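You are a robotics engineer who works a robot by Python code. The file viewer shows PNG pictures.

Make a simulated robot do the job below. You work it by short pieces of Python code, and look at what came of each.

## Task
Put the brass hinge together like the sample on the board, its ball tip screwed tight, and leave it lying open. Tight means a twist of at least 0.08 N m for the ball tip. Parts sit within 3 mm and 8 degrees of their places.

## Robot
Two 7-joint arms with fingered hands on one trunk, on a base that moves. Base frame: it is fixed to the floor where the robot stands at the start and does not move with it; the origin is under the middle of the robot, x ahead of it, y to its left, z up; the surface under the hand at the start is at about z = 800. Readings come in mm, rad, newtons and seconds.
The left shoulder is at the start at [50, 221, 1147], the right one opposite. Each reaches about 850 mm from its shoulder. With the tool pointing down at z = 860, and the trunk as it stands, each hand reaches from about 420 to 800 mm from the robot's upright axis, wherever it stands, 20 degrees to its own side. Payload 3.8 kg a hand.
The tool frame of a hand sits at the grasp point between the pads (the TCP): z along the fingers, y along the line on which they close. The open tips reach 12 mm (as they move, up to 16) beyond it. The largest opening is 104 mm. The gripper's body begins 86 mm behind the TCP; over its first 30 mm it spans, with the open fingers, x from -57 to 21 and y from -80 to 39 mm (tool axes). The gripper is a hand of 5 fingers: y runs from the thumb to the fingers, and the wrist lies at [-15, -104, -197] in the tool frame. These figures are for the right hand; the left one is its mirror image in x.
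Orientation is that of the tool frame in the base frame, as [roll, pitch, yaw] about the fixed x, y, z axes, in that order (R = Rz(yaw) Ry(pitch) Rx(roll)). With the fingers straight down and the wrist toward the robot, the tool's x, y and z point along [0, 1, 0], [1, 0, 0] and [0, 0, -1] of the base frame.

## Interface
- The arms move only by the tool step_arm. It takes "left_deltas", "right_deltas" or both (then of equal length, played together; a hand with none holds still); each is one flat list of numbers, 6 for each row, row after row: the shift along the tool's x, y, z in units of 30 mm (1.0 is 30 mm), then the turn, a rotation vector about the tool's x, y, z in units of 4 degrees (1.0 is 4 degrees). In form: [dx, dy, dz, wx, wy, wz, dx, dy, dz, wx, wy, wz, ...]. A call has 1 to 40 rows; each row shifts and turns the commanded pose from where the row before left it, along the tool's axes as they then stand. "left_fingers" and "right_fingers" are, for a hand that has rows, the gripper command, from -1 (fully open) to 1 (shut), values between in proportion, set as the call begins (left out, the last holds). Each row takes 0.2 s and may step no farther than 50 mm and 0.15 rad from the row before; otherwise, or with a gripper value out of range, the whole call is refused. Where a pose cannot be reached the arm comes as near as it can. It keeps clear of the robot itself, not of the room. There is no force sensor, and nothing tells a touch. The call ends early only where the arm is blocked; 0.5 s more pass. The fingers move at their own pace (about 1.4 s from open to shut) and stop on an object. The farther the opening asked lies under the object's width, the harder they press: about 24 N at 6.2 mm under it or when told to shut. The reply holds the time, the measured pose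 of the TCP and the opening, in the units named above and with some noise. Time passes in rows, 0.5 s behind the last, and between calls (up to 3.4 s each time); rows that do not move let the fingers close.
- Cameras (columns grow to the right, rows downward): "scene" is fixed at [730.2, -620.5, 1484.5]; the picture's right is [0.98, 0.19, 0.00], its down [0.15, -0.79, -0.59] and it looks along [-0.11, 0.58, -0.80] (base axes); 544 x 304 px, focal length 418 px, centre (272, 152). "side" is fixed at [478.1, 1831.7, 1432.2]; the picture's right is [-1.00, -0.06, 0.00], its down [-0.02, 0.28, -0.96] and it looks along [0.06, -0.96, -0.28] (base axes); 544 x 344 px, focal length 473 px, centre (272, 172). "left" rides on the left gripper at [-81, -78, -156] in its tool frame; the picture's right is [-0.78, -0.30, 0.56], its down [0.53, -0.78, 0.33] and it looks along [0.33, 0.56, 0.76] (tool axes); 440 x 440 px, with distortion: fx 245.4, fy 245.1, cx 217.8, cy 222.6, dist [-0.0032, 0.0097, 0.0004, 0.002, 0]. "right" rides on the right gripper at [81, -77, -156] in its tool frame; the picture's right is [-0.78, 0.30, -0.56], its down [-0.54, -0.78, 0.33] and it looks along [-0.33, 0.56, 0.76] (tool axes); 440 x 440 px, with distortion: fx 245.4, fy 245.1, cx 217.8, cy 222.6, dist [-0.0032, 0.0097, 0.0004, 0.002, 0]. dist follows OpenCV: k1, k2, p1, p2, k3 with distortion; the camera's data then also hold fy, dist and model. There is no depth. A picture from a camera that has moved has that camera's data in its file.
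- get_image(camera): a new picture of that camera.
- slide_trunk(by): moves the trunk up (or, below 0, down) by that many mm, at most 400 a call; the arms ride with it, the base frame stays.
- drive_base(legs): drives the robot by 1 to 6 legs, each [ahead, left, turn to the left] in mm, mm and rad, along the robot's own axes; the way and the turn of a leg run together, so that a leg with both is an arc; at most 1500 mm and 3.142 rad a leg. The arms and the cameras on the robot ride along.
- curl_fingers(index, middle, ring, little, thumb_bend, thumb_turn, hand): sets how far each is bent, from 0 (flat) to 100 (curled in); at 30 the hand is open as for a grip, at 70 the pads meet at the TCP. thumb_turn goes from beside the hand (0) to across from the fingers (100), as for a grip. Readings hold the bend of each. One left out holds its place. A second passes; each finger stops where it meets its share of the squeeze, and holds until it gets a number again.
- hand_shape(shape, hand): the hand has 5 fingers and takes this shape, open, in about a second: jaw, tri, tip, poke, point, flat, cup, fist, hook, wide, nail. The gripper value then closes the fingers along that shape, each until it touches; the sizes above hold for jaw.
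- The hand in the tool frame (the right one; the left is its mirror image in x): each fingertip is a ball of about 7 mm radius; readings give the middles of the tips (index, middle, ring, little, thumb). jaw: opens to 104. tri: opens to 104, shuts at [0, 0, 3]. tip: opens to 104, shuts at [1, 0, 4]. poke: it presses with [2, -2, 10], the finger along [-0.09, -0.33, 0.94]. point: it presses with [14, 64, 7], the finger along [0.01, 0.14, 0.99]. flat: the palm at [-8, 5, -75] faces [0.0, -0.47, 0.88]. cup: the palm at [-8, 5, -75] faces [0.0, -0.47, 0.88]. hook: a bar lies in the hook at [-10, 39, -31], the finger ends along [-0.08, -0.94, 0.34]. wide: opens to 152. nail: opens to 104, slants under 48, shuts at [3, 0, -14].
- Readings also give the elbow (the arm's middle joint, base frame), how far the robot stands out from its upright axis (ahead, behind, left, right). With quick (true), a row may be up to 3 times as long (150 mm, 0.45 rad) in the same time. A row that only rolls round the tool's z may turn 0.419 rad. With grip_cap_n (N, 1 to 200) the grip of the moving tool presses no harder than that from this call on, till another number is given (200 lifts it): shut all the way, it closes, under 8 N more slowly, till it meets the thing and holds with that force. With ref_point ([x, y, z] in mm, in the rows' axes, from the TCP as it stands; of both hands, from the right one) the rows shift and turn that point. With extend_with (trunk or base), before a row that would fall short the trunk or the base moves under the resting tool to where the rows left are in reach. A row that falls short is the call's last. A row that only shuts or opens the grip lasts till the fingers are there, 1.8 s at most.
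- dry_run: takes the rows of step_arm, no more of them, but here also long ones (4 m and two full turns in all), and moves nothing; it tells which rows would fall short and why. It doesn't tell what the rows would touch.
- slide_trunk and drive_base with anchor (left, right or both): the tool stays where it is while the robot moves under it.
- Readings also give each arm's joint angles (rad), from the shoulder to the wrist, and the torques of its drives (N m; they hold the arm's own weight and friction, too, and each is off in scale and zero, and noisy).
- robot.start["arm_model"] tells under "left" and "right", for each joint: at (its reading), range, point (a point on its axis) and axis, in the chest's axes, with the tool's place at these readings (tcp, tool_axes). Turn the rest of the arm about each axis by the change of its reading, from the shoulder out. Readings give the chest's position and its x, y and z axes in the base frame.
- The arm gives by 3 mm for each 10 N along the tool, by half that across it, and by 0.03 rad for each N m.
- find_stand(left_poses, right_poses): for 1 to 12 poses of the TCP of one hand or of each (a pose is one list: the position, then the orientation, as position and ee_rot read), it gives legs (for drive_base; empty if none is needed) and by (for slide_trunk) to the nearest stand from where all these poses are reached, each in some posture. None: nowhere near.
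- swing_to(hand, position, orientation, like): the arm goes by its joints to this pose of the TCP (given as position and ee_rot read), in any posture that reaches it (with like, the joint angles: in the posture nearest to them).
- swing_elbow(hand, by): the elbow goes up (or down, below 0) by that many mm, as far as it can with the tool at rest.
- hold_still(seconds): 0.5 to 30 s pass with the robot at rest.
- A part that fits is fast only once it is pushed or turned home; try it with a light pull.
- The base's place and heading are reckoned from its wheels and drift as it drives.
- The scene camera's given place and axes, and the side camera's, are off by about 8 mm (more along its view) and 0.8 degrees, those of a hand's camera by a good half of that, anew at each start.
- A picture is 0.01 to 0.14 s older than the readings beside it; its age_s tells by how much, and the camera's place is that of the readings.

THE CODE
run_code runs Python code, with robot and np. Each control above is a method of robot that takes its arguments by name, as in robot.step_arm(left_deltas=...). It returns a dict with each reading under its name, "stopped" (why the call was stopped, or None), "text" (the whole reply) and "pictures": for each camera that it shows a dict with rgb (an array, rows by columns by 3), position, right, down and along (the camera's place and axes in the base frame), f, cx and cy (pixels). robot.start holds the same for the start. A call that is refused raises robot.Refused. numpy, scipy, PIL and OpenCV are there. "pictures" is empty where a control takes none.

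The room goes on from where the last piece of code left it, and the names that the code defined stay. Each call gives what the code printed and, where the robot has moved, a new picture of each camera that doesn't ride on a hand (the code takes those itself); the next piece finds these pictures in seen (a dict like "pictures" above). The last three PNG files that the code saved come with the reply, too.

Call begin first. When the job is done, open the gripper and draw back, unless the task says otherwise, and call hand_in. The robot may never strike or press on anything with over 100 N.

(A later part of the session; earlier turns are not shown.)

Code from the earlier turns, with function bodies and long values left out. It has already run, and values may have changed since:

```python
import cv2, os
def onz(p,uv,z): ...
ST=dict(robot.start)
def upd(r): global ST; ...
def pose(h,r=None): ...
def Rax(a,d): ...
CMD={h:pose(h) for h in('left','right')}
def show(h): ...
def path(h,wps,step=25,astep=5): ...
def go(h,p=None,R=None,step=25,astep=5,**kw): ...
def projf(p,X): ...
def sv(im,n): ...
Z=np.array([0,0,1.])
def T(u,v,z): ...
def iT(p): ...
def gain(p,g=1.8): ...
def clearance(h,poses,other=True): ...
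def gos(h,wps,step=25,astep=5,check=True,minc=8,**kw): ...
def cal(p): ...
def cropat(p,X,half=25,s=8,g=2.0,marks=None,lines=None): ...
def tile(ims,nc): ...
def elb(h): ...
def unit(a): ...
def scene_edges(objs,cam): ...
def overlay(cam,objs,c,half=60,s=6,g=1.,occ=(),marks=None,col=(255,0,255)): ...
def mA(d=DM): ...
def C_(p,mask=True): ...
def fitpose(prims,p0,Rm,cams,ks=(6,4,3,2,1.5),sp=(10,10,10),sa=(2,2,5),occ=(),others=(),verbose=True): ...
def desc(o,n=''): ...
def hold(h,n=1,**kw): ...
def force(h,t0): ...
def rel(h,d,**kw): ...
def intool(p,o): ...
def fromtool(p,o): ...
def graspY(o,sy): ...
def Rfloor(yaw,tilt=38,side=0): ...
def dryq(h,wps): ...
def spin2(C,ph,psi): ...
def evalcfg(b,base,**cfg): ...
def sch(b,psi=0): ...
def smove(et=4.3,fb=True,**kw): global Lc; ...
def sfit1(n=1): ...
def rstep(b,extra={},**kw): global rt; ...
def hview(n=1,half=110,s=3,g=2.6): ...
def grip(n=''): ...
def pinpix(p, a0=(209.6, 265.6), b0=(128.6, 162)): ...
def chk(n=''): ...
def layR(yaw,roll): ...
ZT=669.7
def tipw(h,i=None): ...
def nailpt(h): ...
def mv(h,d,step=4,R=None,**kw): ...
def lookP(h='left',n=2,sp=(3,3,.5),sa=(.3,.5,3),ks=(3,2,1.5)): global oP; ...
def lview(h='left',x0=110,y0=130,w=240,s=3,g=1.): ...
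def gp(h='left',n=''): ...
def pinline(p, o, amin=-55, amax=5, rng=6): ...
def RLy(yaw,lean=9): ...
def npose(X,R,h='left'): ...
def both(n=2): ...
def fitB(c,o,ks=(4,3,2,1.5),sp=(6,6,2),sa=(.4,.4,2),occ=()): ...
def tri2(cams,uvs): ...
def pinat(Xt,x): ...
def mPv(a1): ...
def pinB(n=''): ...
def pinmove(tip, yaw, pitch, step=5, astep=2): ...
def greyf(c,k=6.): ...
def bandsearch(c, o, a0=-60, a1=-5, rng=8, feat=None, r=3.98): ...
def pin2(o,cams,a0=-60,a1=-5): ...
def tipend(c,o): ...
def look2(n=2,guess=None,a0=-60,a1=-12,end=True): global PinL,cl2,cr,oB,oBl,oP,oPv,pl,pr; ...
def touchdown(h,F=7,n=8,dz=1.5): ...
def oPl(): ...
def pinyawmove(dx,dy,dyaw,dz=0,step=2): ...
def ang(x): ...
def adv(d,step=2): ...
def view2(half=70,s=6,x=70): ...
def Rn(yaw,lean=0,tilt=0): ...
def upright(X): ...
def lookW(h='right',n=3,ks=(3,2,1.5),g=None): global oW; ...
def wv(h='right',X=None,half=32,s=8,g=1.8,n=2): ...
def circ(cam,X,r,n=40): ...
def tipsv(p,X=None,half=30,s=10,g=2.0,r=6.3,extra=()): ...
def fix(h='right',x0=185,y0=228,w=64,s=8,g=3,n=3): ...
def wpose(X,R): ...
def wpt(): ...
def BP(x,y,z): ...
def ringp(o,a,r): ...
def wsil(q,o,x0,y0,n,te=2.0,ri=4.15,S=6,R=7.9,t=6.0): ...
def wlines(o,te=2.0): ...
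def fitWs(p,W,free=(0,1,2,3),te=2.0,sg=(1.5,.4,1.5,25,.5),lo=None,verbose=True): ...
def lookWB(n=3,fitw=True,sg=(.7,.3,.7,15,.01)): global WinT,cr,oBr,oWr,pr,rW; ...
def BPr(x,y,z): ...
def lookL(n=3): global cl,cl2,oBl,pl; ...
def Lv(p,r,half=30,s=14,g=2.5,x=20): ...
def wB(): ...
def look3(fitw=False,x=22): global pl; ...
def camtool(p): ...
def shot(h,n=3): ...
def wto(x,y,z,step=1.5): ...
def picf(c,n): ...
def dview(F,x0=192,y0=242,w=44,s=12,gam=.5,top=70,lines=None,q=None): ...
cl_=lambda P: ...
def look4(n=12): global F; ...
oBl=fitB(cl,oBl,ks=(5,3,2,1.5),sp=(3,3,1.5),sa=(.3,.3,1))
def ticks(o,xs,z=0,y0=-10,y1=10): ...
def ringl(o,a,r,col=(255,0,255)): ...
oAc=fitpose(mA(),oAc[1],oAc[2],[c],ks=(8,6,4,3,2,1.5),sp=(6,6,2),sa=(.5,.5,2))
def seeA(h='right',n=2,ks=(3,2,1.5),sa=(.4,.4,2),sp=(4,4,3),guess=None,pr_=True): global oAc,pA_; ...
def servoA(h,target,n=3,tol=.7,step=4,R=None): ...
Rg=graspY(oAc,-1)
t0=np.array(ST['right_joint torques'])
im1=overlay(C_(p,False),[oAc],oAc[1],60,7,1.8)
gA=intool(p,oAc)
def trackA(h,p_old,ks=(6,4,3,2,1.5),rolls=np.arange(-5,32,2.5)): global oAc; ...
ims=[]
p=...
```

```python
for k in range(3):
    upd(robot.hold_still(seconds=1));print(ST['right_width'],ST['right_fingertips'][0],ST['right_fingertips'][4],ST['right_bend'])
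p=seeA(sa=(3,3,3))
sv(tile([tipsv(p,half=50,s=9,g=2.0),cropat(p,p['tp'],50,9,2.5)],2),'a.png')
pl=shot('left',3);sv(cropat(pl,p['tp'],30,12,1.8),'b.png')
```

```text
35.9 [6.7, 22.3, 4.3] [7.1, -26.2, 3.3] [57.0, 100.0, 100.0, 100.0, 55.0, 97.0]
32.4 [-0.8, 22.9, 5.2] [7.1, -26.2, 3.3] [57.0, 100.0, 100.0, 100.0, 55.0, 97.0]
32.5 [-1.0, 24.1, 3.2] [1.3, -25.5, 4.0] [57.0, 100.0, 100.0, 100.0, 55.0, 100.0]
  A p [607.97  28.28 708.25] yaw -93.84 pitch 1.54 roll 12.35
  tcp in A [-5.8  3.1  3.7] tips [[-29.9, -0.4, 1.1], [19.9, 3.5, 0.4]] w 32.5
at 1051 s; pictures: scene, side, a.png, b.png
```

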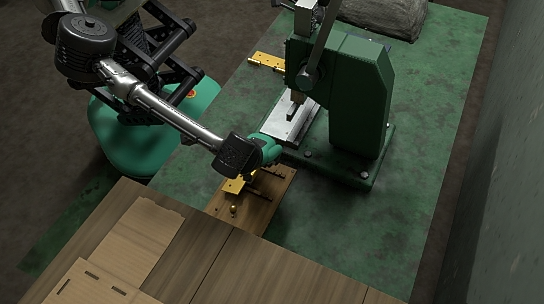

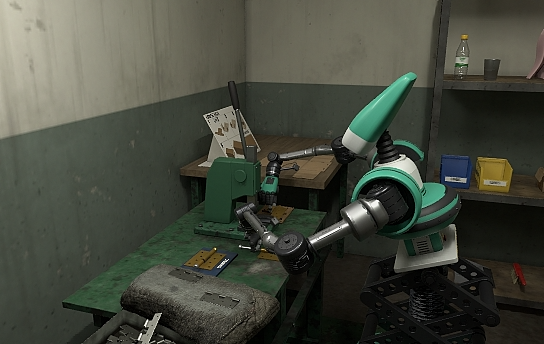

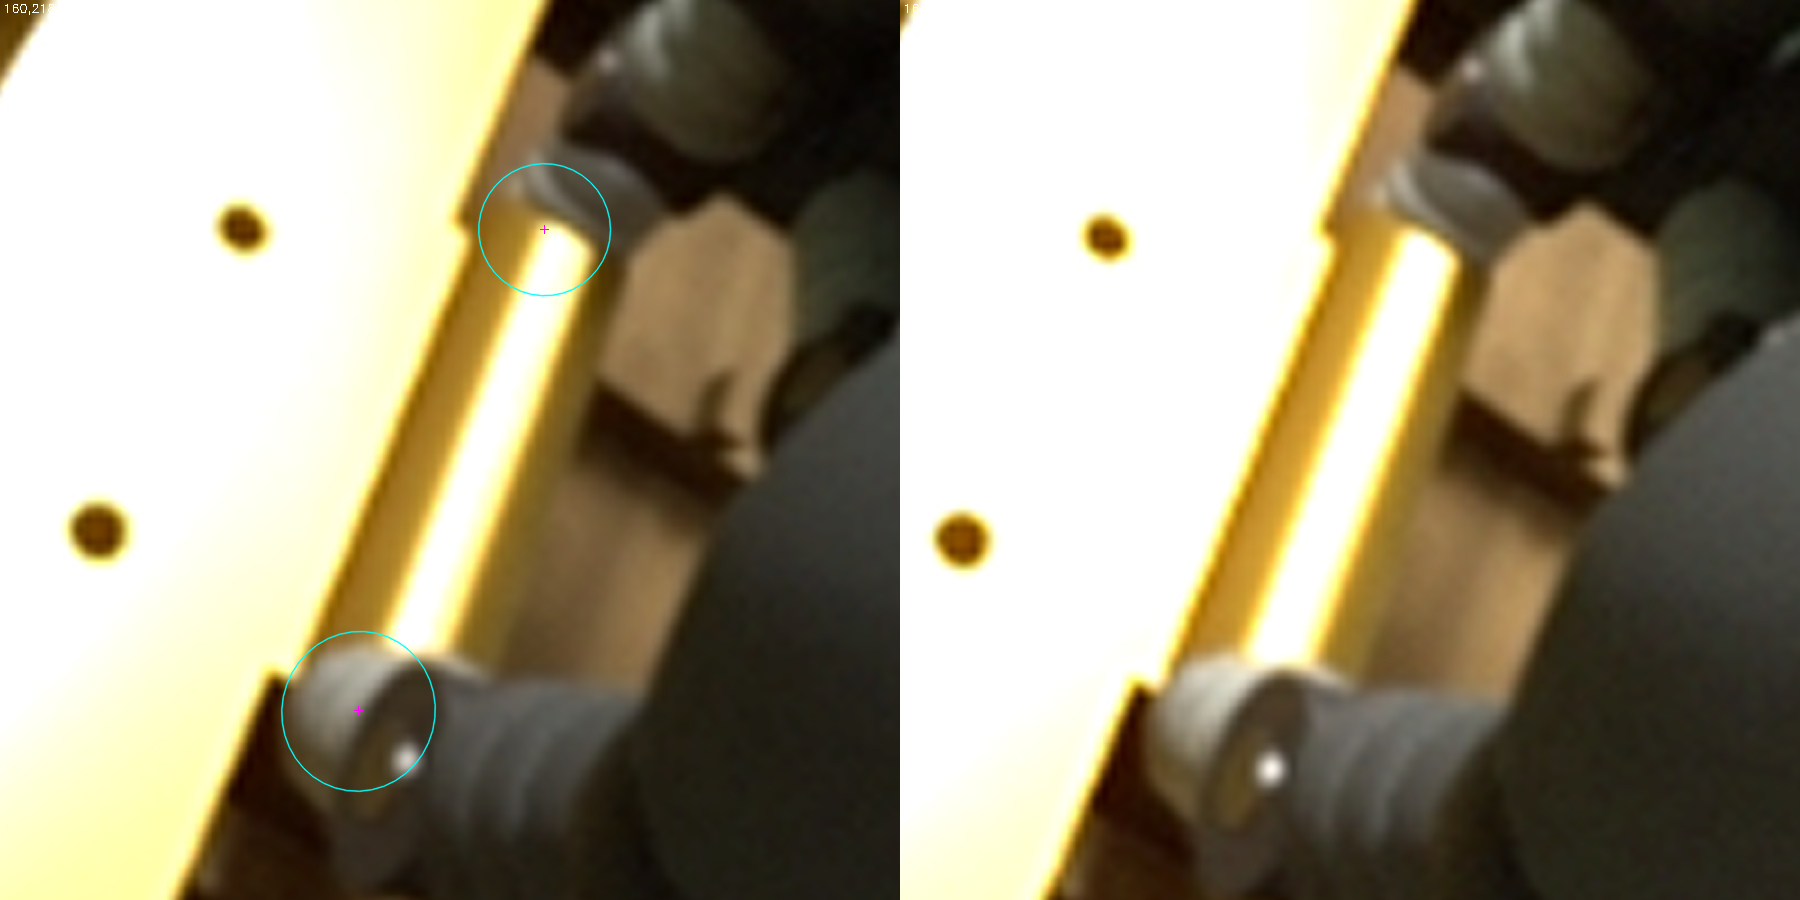

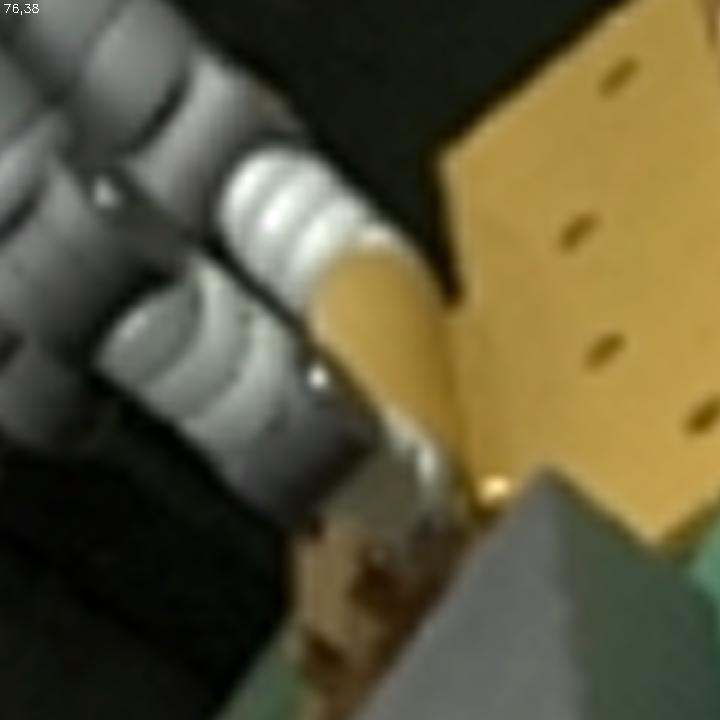

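```python
def mon(h='right',n=5,dt=.5):
    for k in range(n):
        upd(robot.hold_still(seconds=dt));print('  ',ST[h+'_width'],ST[h+'_fingertips'][0],ST[h+'_fingertips'][4],ST[h+'_bend'][0],ST[h+'_bend'][4:])
hold('right',2,fingers=1,grip_cap_n=12,quiet=True);mon(n=6)
p=seeA(sa=(3,3,3))
sv(tile([tipsv(p,half=50,s=9,g=2.0)],1),'a.png')
```

```text
35.9 [0.2, 24.0, 4.3] [-0.9, -27.0, 2.1] 57.0 [57.0, 100.0]
   35.8 [0.2, 24.0, 4.3] [-0.9, -27.0, 2.1] 57.0 [57.0, 100.0]
   35.8 [0.2, 24.0, 4.3] [-0.9, -27.0, 2.1] 57.0 [57.0, 100.0]
   35.8 [0.2, 24.0, 4.3] [-0.9, -27.0, 2.1] 57.0 [57.0, 100.0]
   36.8 [0.4, 22.7, 4.3] [0.6, -28.4, 2.6] 57.0 [55.0, 100.0]
   36.5 [0.4, 22.7, 4.3] [0.8, -27.2, 3.0] 57.0 [55.0, 100.0]
  A p [608.02  27.48 708.19] yaw -92.40 pitch 0.55 roll 13.82
  tcp in A [-6.5  3.2  3.4] tips [[-29.1, -0.3, 0.1], [20.6, 4.1, -0.2]] w 35.6
at 1055 s; pictures: scene, side, a.png
```

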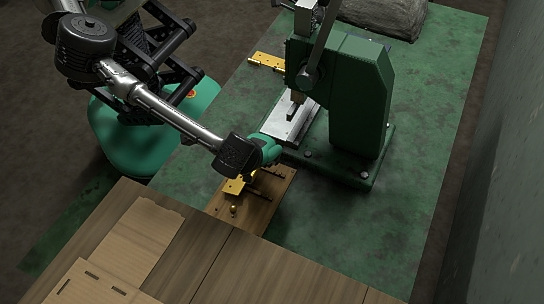

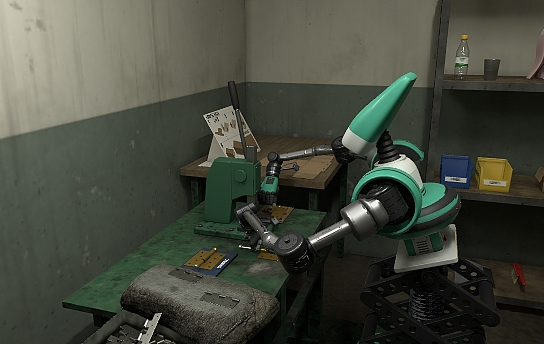

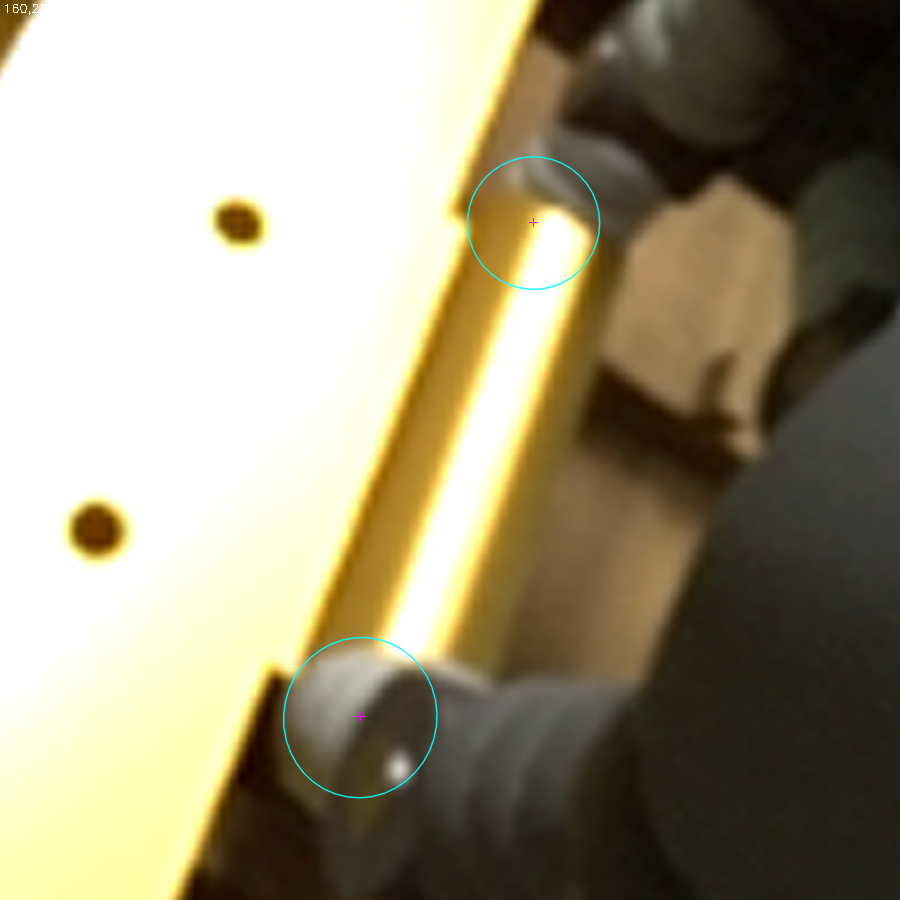

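```python
c=C_(p,True);o0=fromtool(p,gA)
res=[]
for r in (8,14,20):
    o=fitpose(mA(),o0[1],o0[2]@Rax([1,0,0],r),[c],ks=(8,6,4,3,2,1.5),sp=(1.5,1.5,1.5),sa=(3,3,3),verbose=True);desc(o);res.append(o)
    T_=p['tp']+p['tips']@p['tR'].T;print(((T_[[0,4]]-o[1])@o[2]).round(1).tolist())
sv(tile([overlay(C_(p,False),[oAc],oAc[1]-oAc[2][:,1]*15,110,4,1.0),overlay(C_(p,False),[(o0[0],o0[1],o0[2]@Rax([1,0,0],14))],oAc[1]-oAc[2][:,1]*15,110,4,1.0)],2),'a.png')
```

```text
fit n 187 med 0.22 inl 0.86 x [ 0.157 -0.804  0.498 -1.728 -2.703 -1.762] sd [0.134 0.098 0.322 0.365 0.774 0.108]
 p [611.58  29.01 709.5 ] yaw -87.99 pitch 1.76 roll 10.46
[[-27.6, -1.8, -0.4], [22.3, -1.3, -0.7]]
fit n 193 med 0.18 inl 0.86 x [-0.239 -0.736  1.162 -1.38   0.878 -1.717] sd [0.131 0.087 0.303 0.305 0.62  0.103]
 p [611.19  29.08 710.16] yaw -87.90 pitch 1.23 roll 12.90
[[-27.6, -1.6, -1.4], [22.3, -1.1, -1.2]]
fit n 192 med 0.19 inl 0.78 x [-0.465 -0.718  1.389 -1.239  5.567 -1.684] sd [0.143 0.087 0.315 0.299 0.624 0.111]
 p [610.96  29.1  710.39] yaw -87.84 pitch 0.85 roll 14.23
[[-27.5, -1.5, -1.8], [22.4, -0.9, -1.3]]
at 1055 s; pictures: a.png
```

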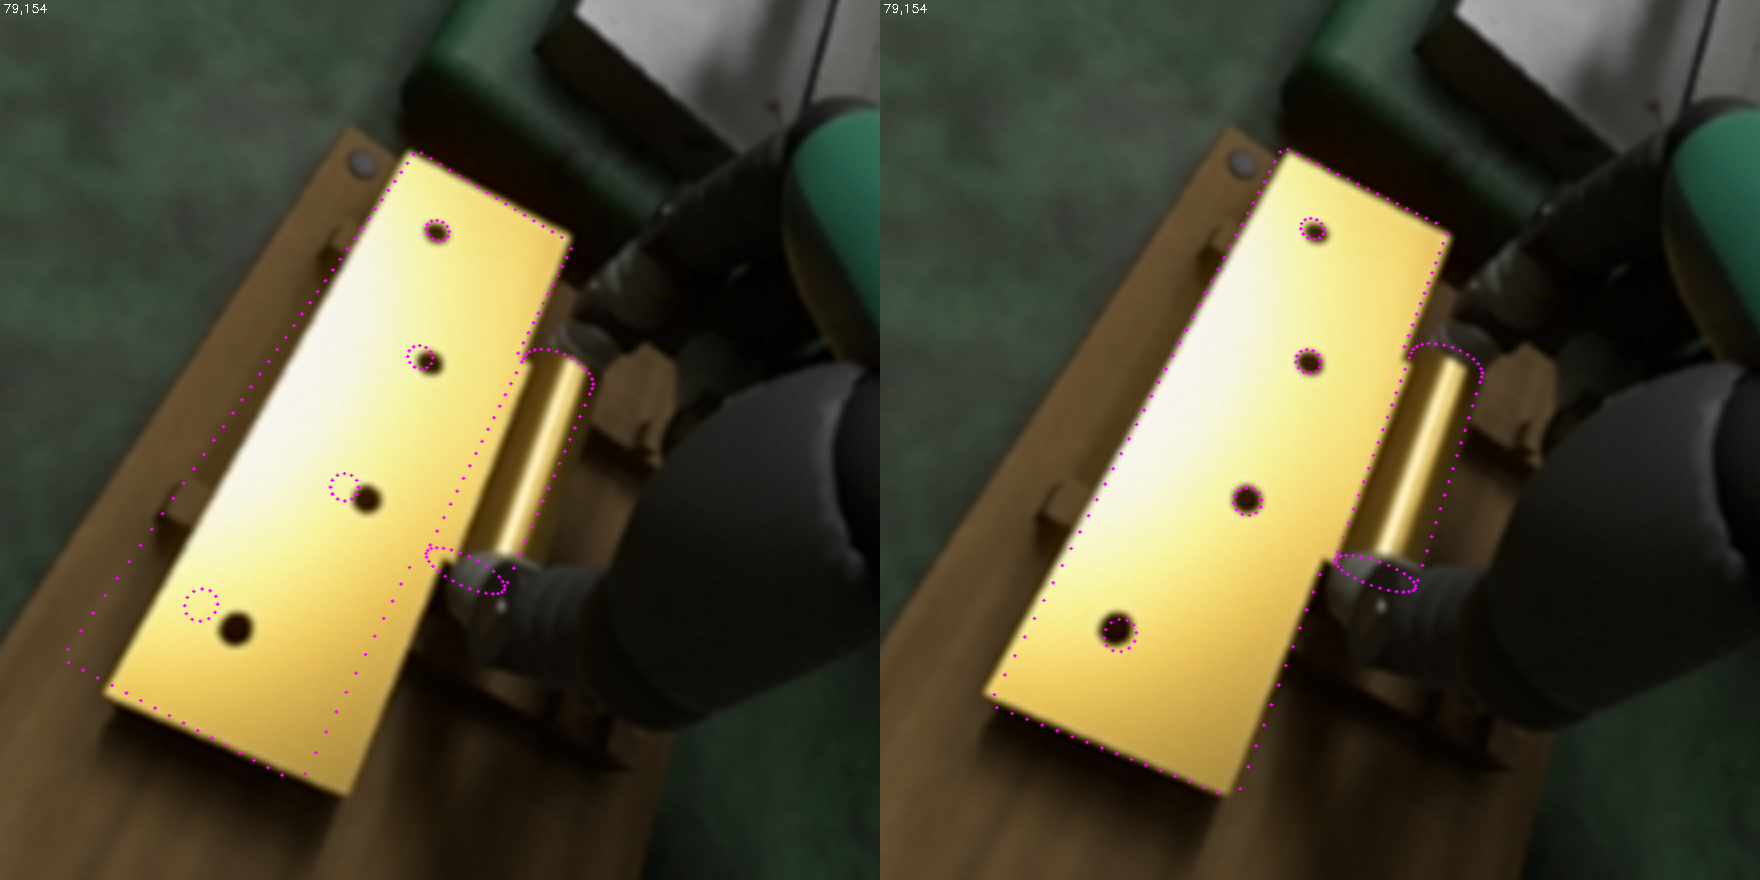

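```python
oAc=res[1];ims=[]
for dz in (10,12,14,16):
    rel('right',[-4,0,dz],step=2,quiet=True);p=trackA('right',p);print('  ',ST['right_fingertips'][0],ST['right_fingertips'][4]);ims.append(overlay(C_(p,False),[oAc],oAc[1]-oAc[2][:,1]*10,78,3,1.3))
    if ST['right_width']<31: break
sv(tile(ims,4),'a.png')
```

```text
A p [608.18  29.45 720.18] yaw -87.01 pitch 1.73 roll 25.00
  tcp in A [-4.6 -0.1  2. ] w 35.6
   [-0.6, 22.7, 4.2] [-1.4, -28.5, 2.8]
  A p [603.31  30.75 732.54] yaw -86.83 pitch 1.86 roll 27.49
  tcp in A [-4.6 -0.1  2.4] w 35.6
   [-0.6, 22.7, 4.2] [-1.4, -28.5, 2.8]
  A p [600.8   30.98 747.28] yaw -86.92 pitch 1.93 roll 28.64
  tcp in A [-4.5 -0.1  2.4] w 35.6
   [-0.6, 22.7, 4.2] [-1.4, -28.5, 2.8]
  A p [597.41  30.07 762.85] yaw -86.82 pitch 2.24 roll 29.59
  tcp in A [-4.4 -0.   2.3] w 35.6
   [-0.6, 22.7, 4.2] [-1.4, -28.5, 2.8]
at 1064 s; pictures: scene, side, a.png
```

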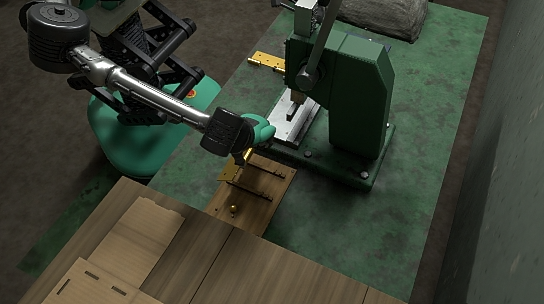

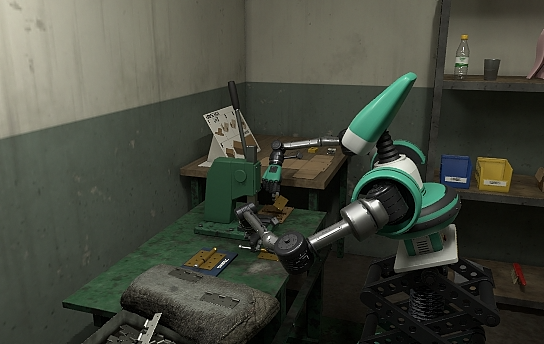

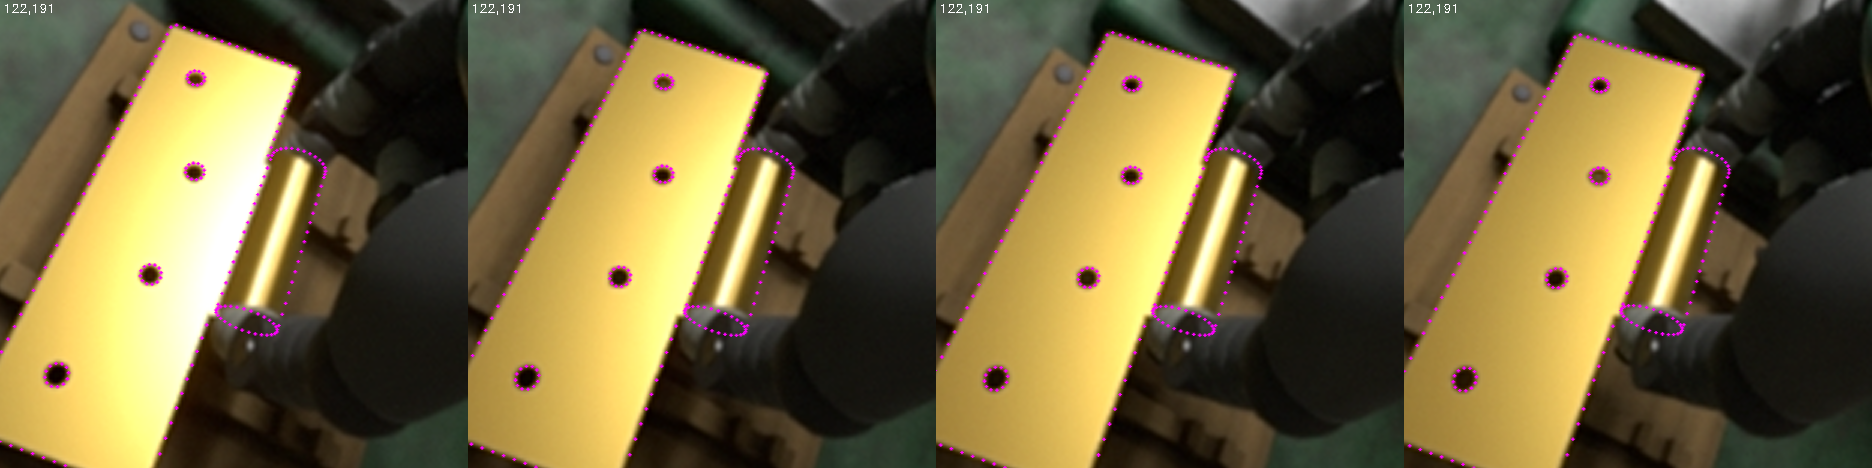

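```python
way=[(T(520,45,762),Rfloor(105,0)),(T(490,70,745),Rfloor(135,0)),(T(490,70,725),Rfloor(138,0))]
print(dryq('right',way),clearance('right',path('right',way)))
gos('right',way,step=8,astep=2.5,check=False,quiet=True);elb('right');show('right')
p=trackA('right',p,rolls=np.arange(0,22,2.5));t0=np.array(ST['right_joint torques'])
sv(tile([cv2.resize(gain(p,1.4)['rgb'],None,fx=2,fy=2),overlay(C_(p,False),[oAc],oAc[1],88,5,1.4)],2),'a.png')
```

```text
ok (np.float64(56.1), 'hub', 'sphere', 5, 'row', 0)
right shoulder [ 80. 149. 986.] elbow [ 276.  -66. 1021.] wrist [579.  14. 921.] arm clearance (64.6, 'hub')
right pos [491.7 -57.8 723.8] err [ 0.279  1.407 -1.2  ] aerr [0.047 0.304 0.322] w 36.0 q [-0.955  2.234  0.976  1.351  2.384 -1.583 -2.157] t 1069.8
  A p [492.03  66.99 719.09] yaw -41.78 pitch 2.67 roll 35.80
  tcp in A [-2.9  2.1  3.4] w 36.0
at 1070 s; pictures: scene, side, a.png
```

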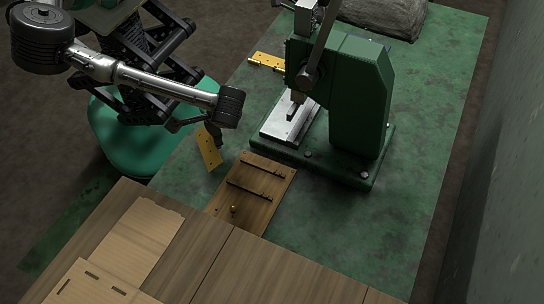

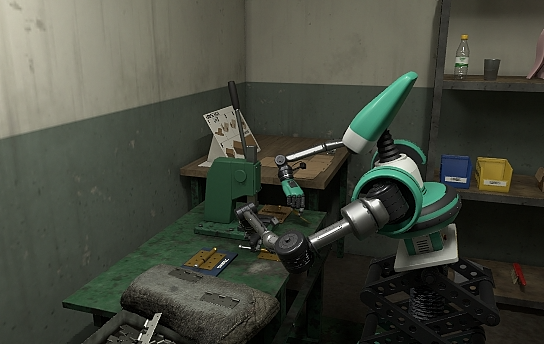

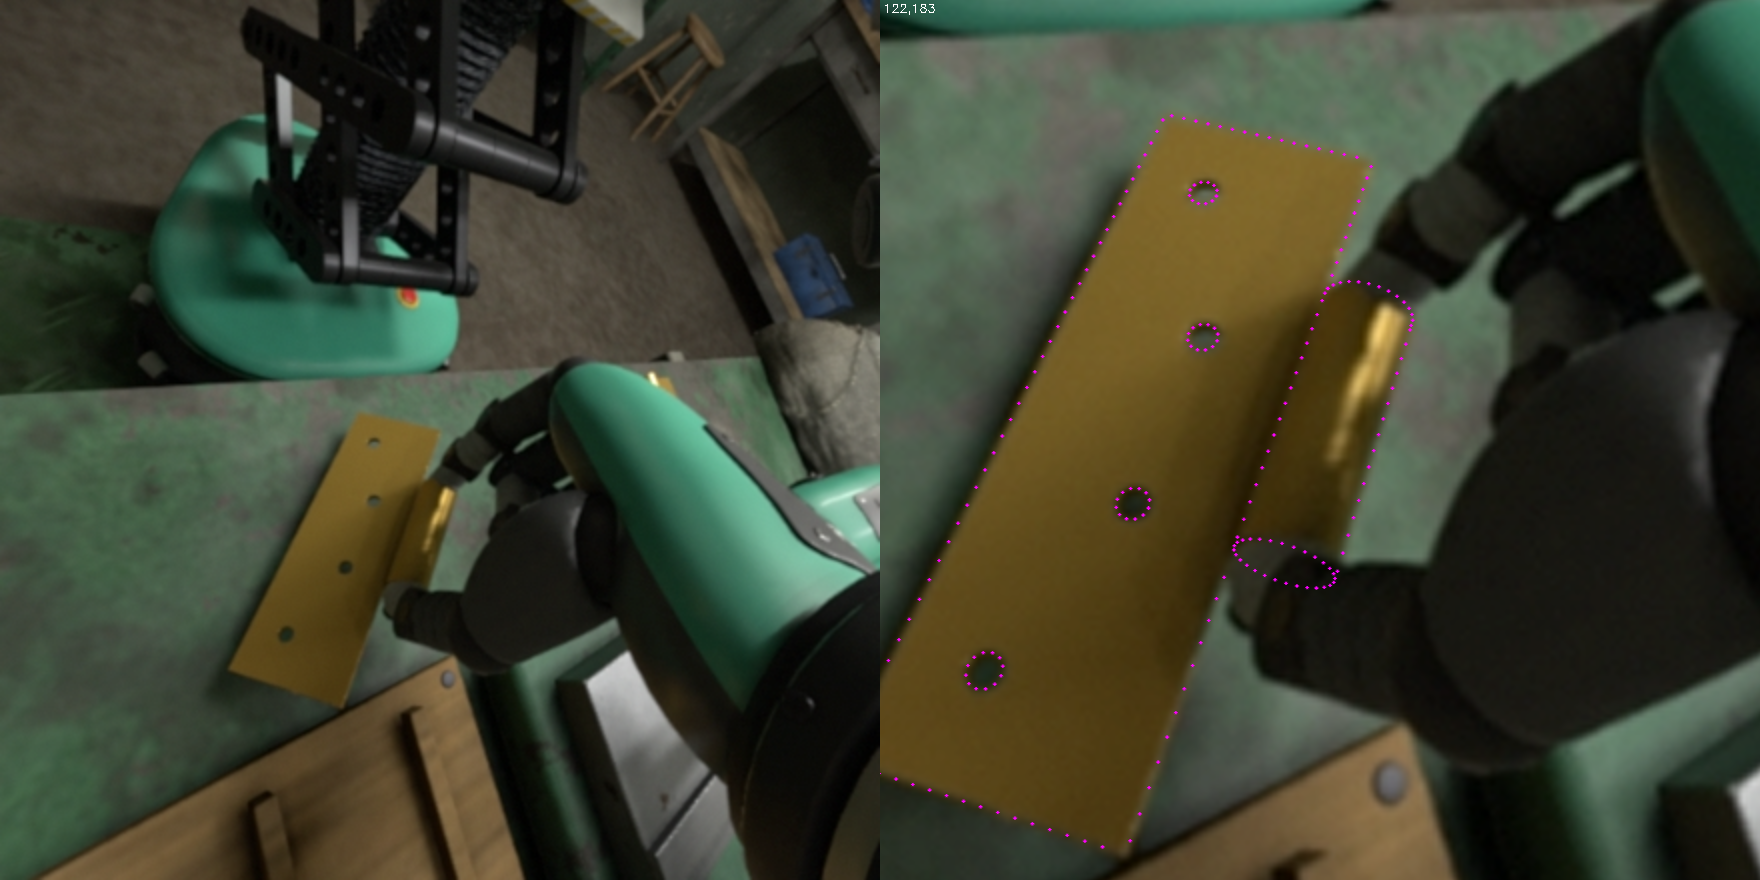

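```python
c=C_(p,False);print('board edge',[iT(onz(c,np.array(uv)/2,677)).round(1) for uv in [(50,879),(452,657)]],'front',[iT(onz(c,np.array(uv)/2,669.7)).round(1) for uv in [(5,394),(500,370)]])
def laydown(h,final_xy,stop=4,n=10):
    # final_xy: where the knuckle axis' origin should end (table u,v)
    ro=np.degrees(np.arcsin(oAc[2][2,1]));ya=unit(np.cross(Z,oAc[2][:,0]))
    off=CMD[h][0]-oAc[1]-(pose(h)[0]-CMD[h][0])*0
    def ap(r): r=np.radians(r);return ya*(52*np.cos(r)-8*np.sin(r)-52)+Z*(52*np.sin(r)+8*np.cos(r))
    b=T(final_xy[0],final_xy[1],ZT)
    wp=[(b+ap(ro)+Z*8+off,None)]+[(b+ap(r)+off+Z*1.0,None) for r in np.linspace(ro,stop,n)]
    gos(h,wp,step=2.5,check=False,quiet=True)
laydown('right',(492,74),stop=5)
p=trackA('right',p,rolls=np.arange(-36,-15,2.5));print(force('right',t0).round(1),oAc[1][2]-ZT)
sv(overlay(C_(p,False),[oAc],oAc[1],100,5,1.4),'a.png')
```

```text
board edge [array([550.5, -57.3, 677. ]), array([547.2,  94.4, 677. ])] front [array([398.5, -54. , 669.7]), array([394.9, 204.4, 669.7])]
  A p [491.82  73.24 685.82] yaw -42.55 pitch 1.52 roll 5.47
  tcp in A [-3.7  0.4  3.5] w 36.0
[-0.6  0.3  2. ] 16.12302817321097
at 1076 s; pictures: scene, side, a.png
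```

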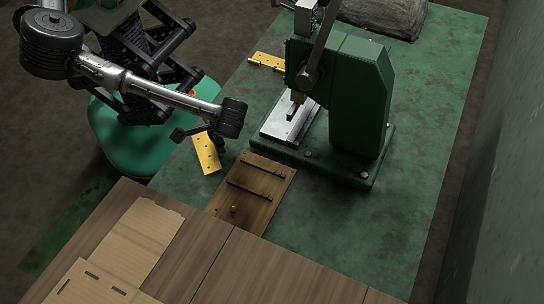

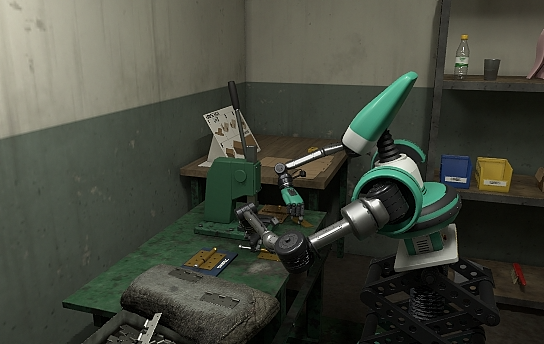

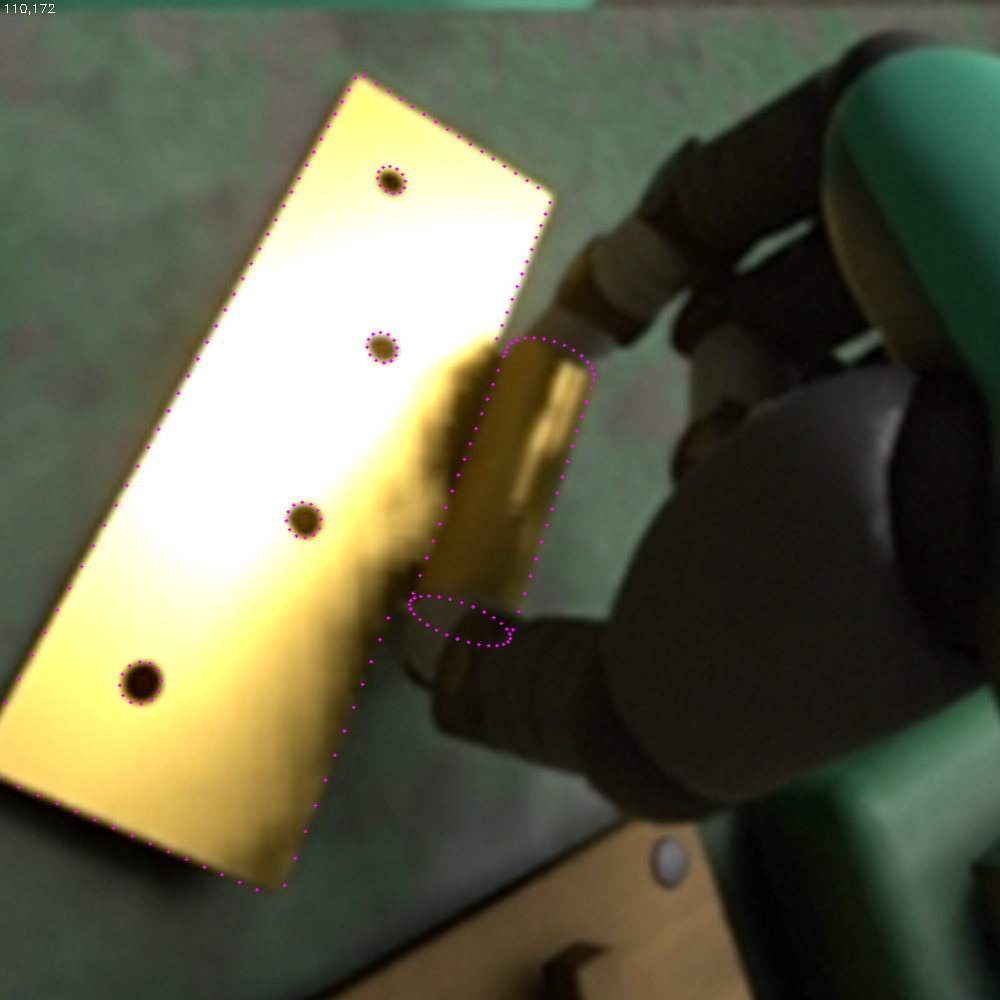

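```python
def setflat(h,p,t0,first=4):
    mv(h,-Z*first,step=1.5)
    for k in range(4):
        p=trackA(h,p,rolls=[0,-2,-4]);f=force(h,t0)[2];ro=np.degrees(np.arcsin(oAc[2][2,1]));print('  F',round(f,1),'axis z',round(oAc[1][2]-ZT,1))
        if ro<.7 or f>4.5: break
        mv(h,-Z*1.5,step=1.5)
    return p
p=setflat('right',p,t0)
hold('right',2,fingers=1,grip_cap_n=4,quiet=True)
hold('right',2,fingers=-0.2,quiet=True);hold('right',2,quiet=True);print(ST['right_width'])
p=seeA()
```

```text
A p [491.71  73.63 679.62] yaw -40.84 pitch 0.92 roll 2.71
  tcp in A [-3.8 -0.3  3.2] w 35.2
  F 2.1 axis z 9.9
  A p [491.14  73.15 679.35] yaw -42.05 pitch 1.25 roll 0.46
  tcp in A [-3.9  0.4  3.1] w 35.3
  F 2.0 axis z 9.7
63.9
  A p [492.73  74.05 678.34] yaw -42.61 pitch 0.95 roll 0.34
  tcp in A [-4.  -0.1  4.8] tips [[-42.3, 0.4, 1.5], [35.5, 0.9, 1.0]] w 63.9
at 1084 s; pictures: scene, side
```

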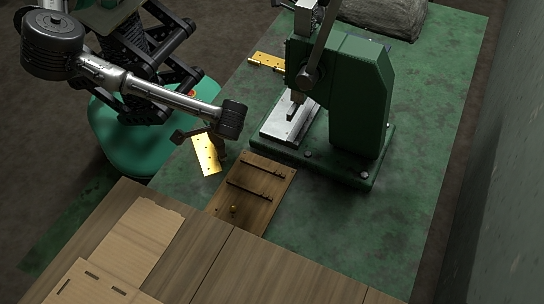

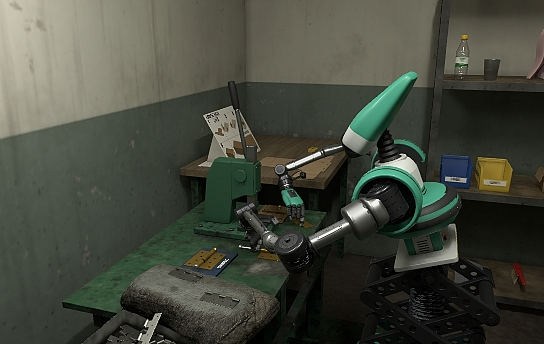

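```python
rel('right',[0,0,45],step=6,quiet=True,grip_cap_n=200)
pA=oAc[1]+oAc[2][:,0]*-2.9;Rg=graspY(oAc,1)
way=[(pA+Z*55,Rfloor(90,0)),(pA+Z*55,Rfloor(20,0)),(pA+Z*45,Rg)]
print(dryq('right',way),clearance('right',path('right',way)))
gos('right',way,step=15,astep=5,check=False,quiet=True);elb('right');show('right')
p=seeA(ks=(8,6,4,3,2,1.5),sp=(5,5,2));Rg=graspY(oAc,1)
p=servoA('right',[-2.2,0,24],n=2,R=Rg);p=servoA('right',[-2.2,0,9],n=3);t0=np.array(ST['right_joint torques'])
sv(overlay(C_(p,False),[oAc],oAc[1],90,5,1.6),'a.png')
```

```text
ok (np.float64(65.2), 'anvil', 'sphere', 7, 'row', 8)
right shoulder [ 82. 149. 979.] elbow [ 213. -108. 1037.] wrist [403. 134. 919.] arm clearance (140.3, 'phead')
right pos [492.5 -52.4 721.7] err [-1.053  1.155 -1.594] aerr [ 0.503 -0.087  0.153] w 63.9 q [-0.646  2.007  0.761  2.231  0.934 -1.374  1.929] t 1093.4
  A p [489.09  75.49 677.22] yaw -42.08 pitch 0.78 roll 0.31
  tcp in A [-2.3  2.3 45.3] tips [[35.8, 1.1, 40.6], [-42.0, 2.1, 43.1]] w 63.9
  A p [489.03  75.35 676.93] yaw -42.08 pitch 0.69 roll 0.25
  tcp in A [-2.5  2.4 45.6] tips [[35.7, 1.1, 40.9], [-42.1, 2.2, 43.3]] w 63.9
  A p [490.17  76.01 677.1 ] yaw -42.19 pitch 0.64 roll 0.23
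  tcp in A [-2.4 -1.  24.1] tips [[35.7, -1.9, 19.4], [-42.1, -1.6, 21.8]] w 63.9
  A p [490.15  76.18 677.27] yaw -42.14 pitch 0.59 roll 0.22
  tcp in A [-2.4 -1.1 23.9] tips [[35.8, -2.0, 19.3], [-42.0, -1.7, 21.5]] w 63.9
  A p [489.37  76.11 677.28] yaw -42.08 pitch 0.54 roll 0.24
  tcp in A [-1.5  0.3  7.9] tips [[36.6, -0.6, 3.4], [-41.2, -0.2, 5.5]] w 63.9
  A p [489.71  76.33 676.5 ] yaw -42.06 pitch 0.53 roll 0.25
  tcp in A [-1.7 -0.5  8.7] tips [[36.4, -1.5, 4.1], [-41.3, -1.0, 6.2]] w 63.9
at 1100 s; pictures: scene, side, a.png
```

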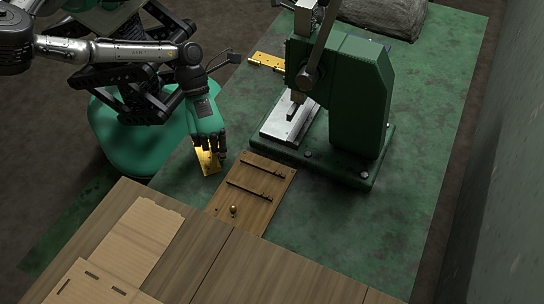

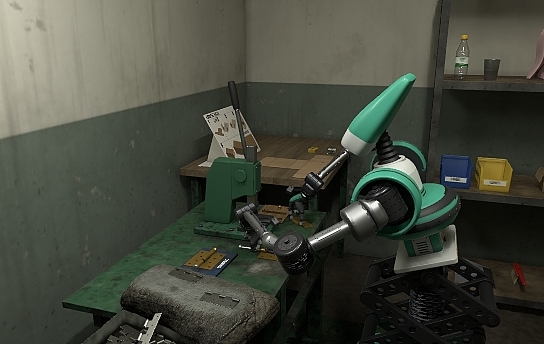

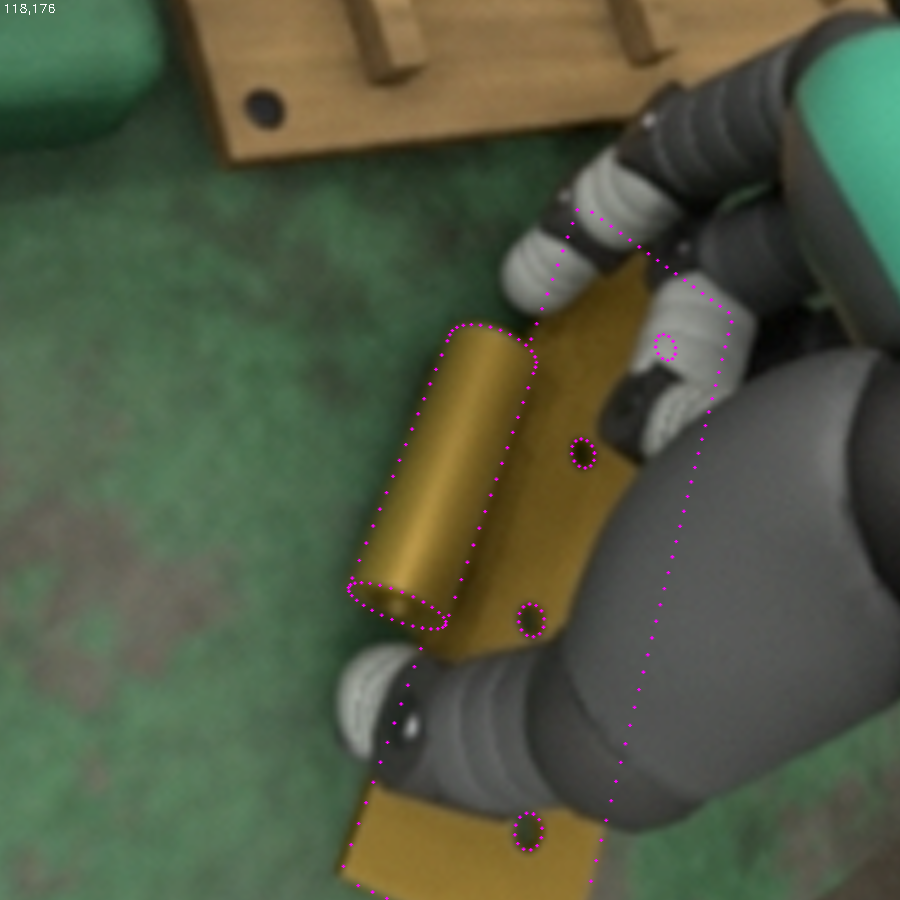

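```python
def seeL(n=3,half=24,s=12,x=21,g=1.7,occ=()):
    global pl,oBl
    pl=shot('left',n);cl=C_(pl,True);oBl=fitB(cl,oBl,ks=(5,3,2,1.5),sp=(3,3,1.5),sa=(.3,.3,1),occ=list(occ));desc(oBl,'  BL')
    # ticks on the axis (tip) and on the top line (washer), every 2 mm from B1's face
    q=cal(pl);v=unit(q['position']-(oBl[1]+oBl[2][:,0]*x));v=unit(v-oBl[2][:,0]*(v@oBl[2][:,0]));sd=np.cross(oBl[2][:,0],v)
    L=[]
    for k,xx in enumerate(np.arange(26.75,8,-2)):
        P=oBl[1]+oBl[2][:,0]*xx
        for sgn in(1,-1): L.append((np.array([P+sd*sgn*8.3,P+sd*sgn*(11 if k%3==0 else 9.5)]),(255,255,0) if k==0 else (0,255,255)))
    return cropat(pl,oBl[1]+oBl[2][:,0]*x,half,s,g,lines=L)
ims=[seeL()]
n0=nailpt('left').copy()
adv(-5,step=1.5);print(((nailpt('left')-n0)@oBl[2]).round(1));gp('left');ims.append(seeL())
sv(tile(ims,3),'a.png')
```

```text
BL p [471.35 379.71 677.69] yaw 0.54 pitch -0.09 roll 0.33
[ 3.9 -0.7  0.9]
 w 3.2 [-5.3, 7.0, -13.5] [-3.4, -10.0, -15.1] z 9.2 t 1101.2
  BL p [471.47 380.5  677.42] yaw 0.25 pitch -0.14 roll 0.32
at 1102 s; pictures: scene, side, a.png
```

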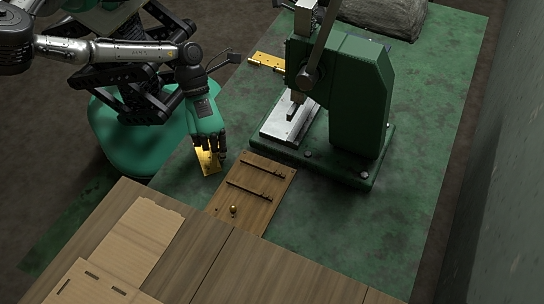

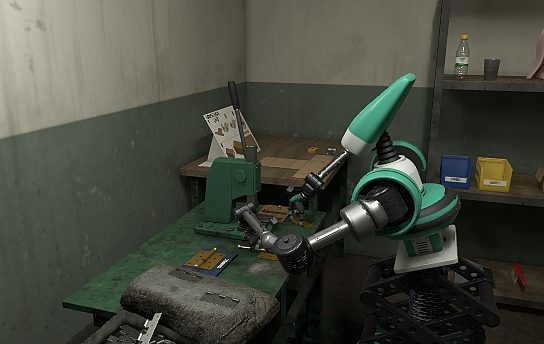

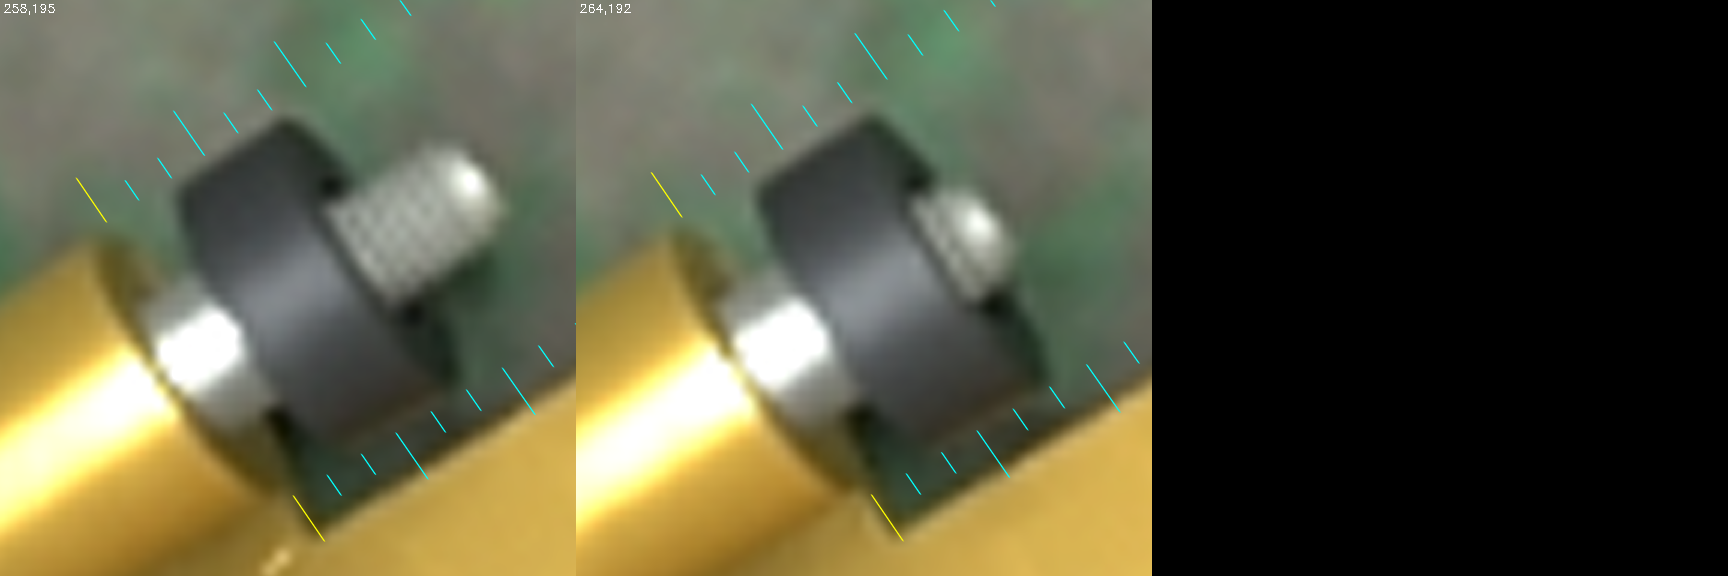

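```python
hold('left',2,fingers=0.62,grip_cap_n=200,quiet=True);hold('left',1,quiet=True);gp('left');ims=[seeL()]
rel('left',[0,0,26],step=5,quiet=True)
hold('left',2,fingers=1,grip_cap_n=5,quiet=True);hold('left',2,quiet=True);gp('left')
ims.append(seeL())
sv(tile(ims,3),'a.png')
sv(cv2.resize(pl['rgb'],None,fx=2,fy=2),'b.png')
```

```text
w 19.5 [-2.6, 17.2, -14.3] [-3.0, -17.7, -15.0] z 8.7 t 1103.8
  BL p [471.54 380.44 677.42] yaw 0.26 pitch -0.17 roll 0.31
 w 0.0 [-4.9, 4.6, -14.3] [-3.4, -6.2, -15.1] z 35.7 t 1108.6
  BL p [471.51 378.66 678.82] yaw 0.40 pitch -0.23 roll 0.29
at 1109 s; pictures: scene, side, a.png, b.png
```

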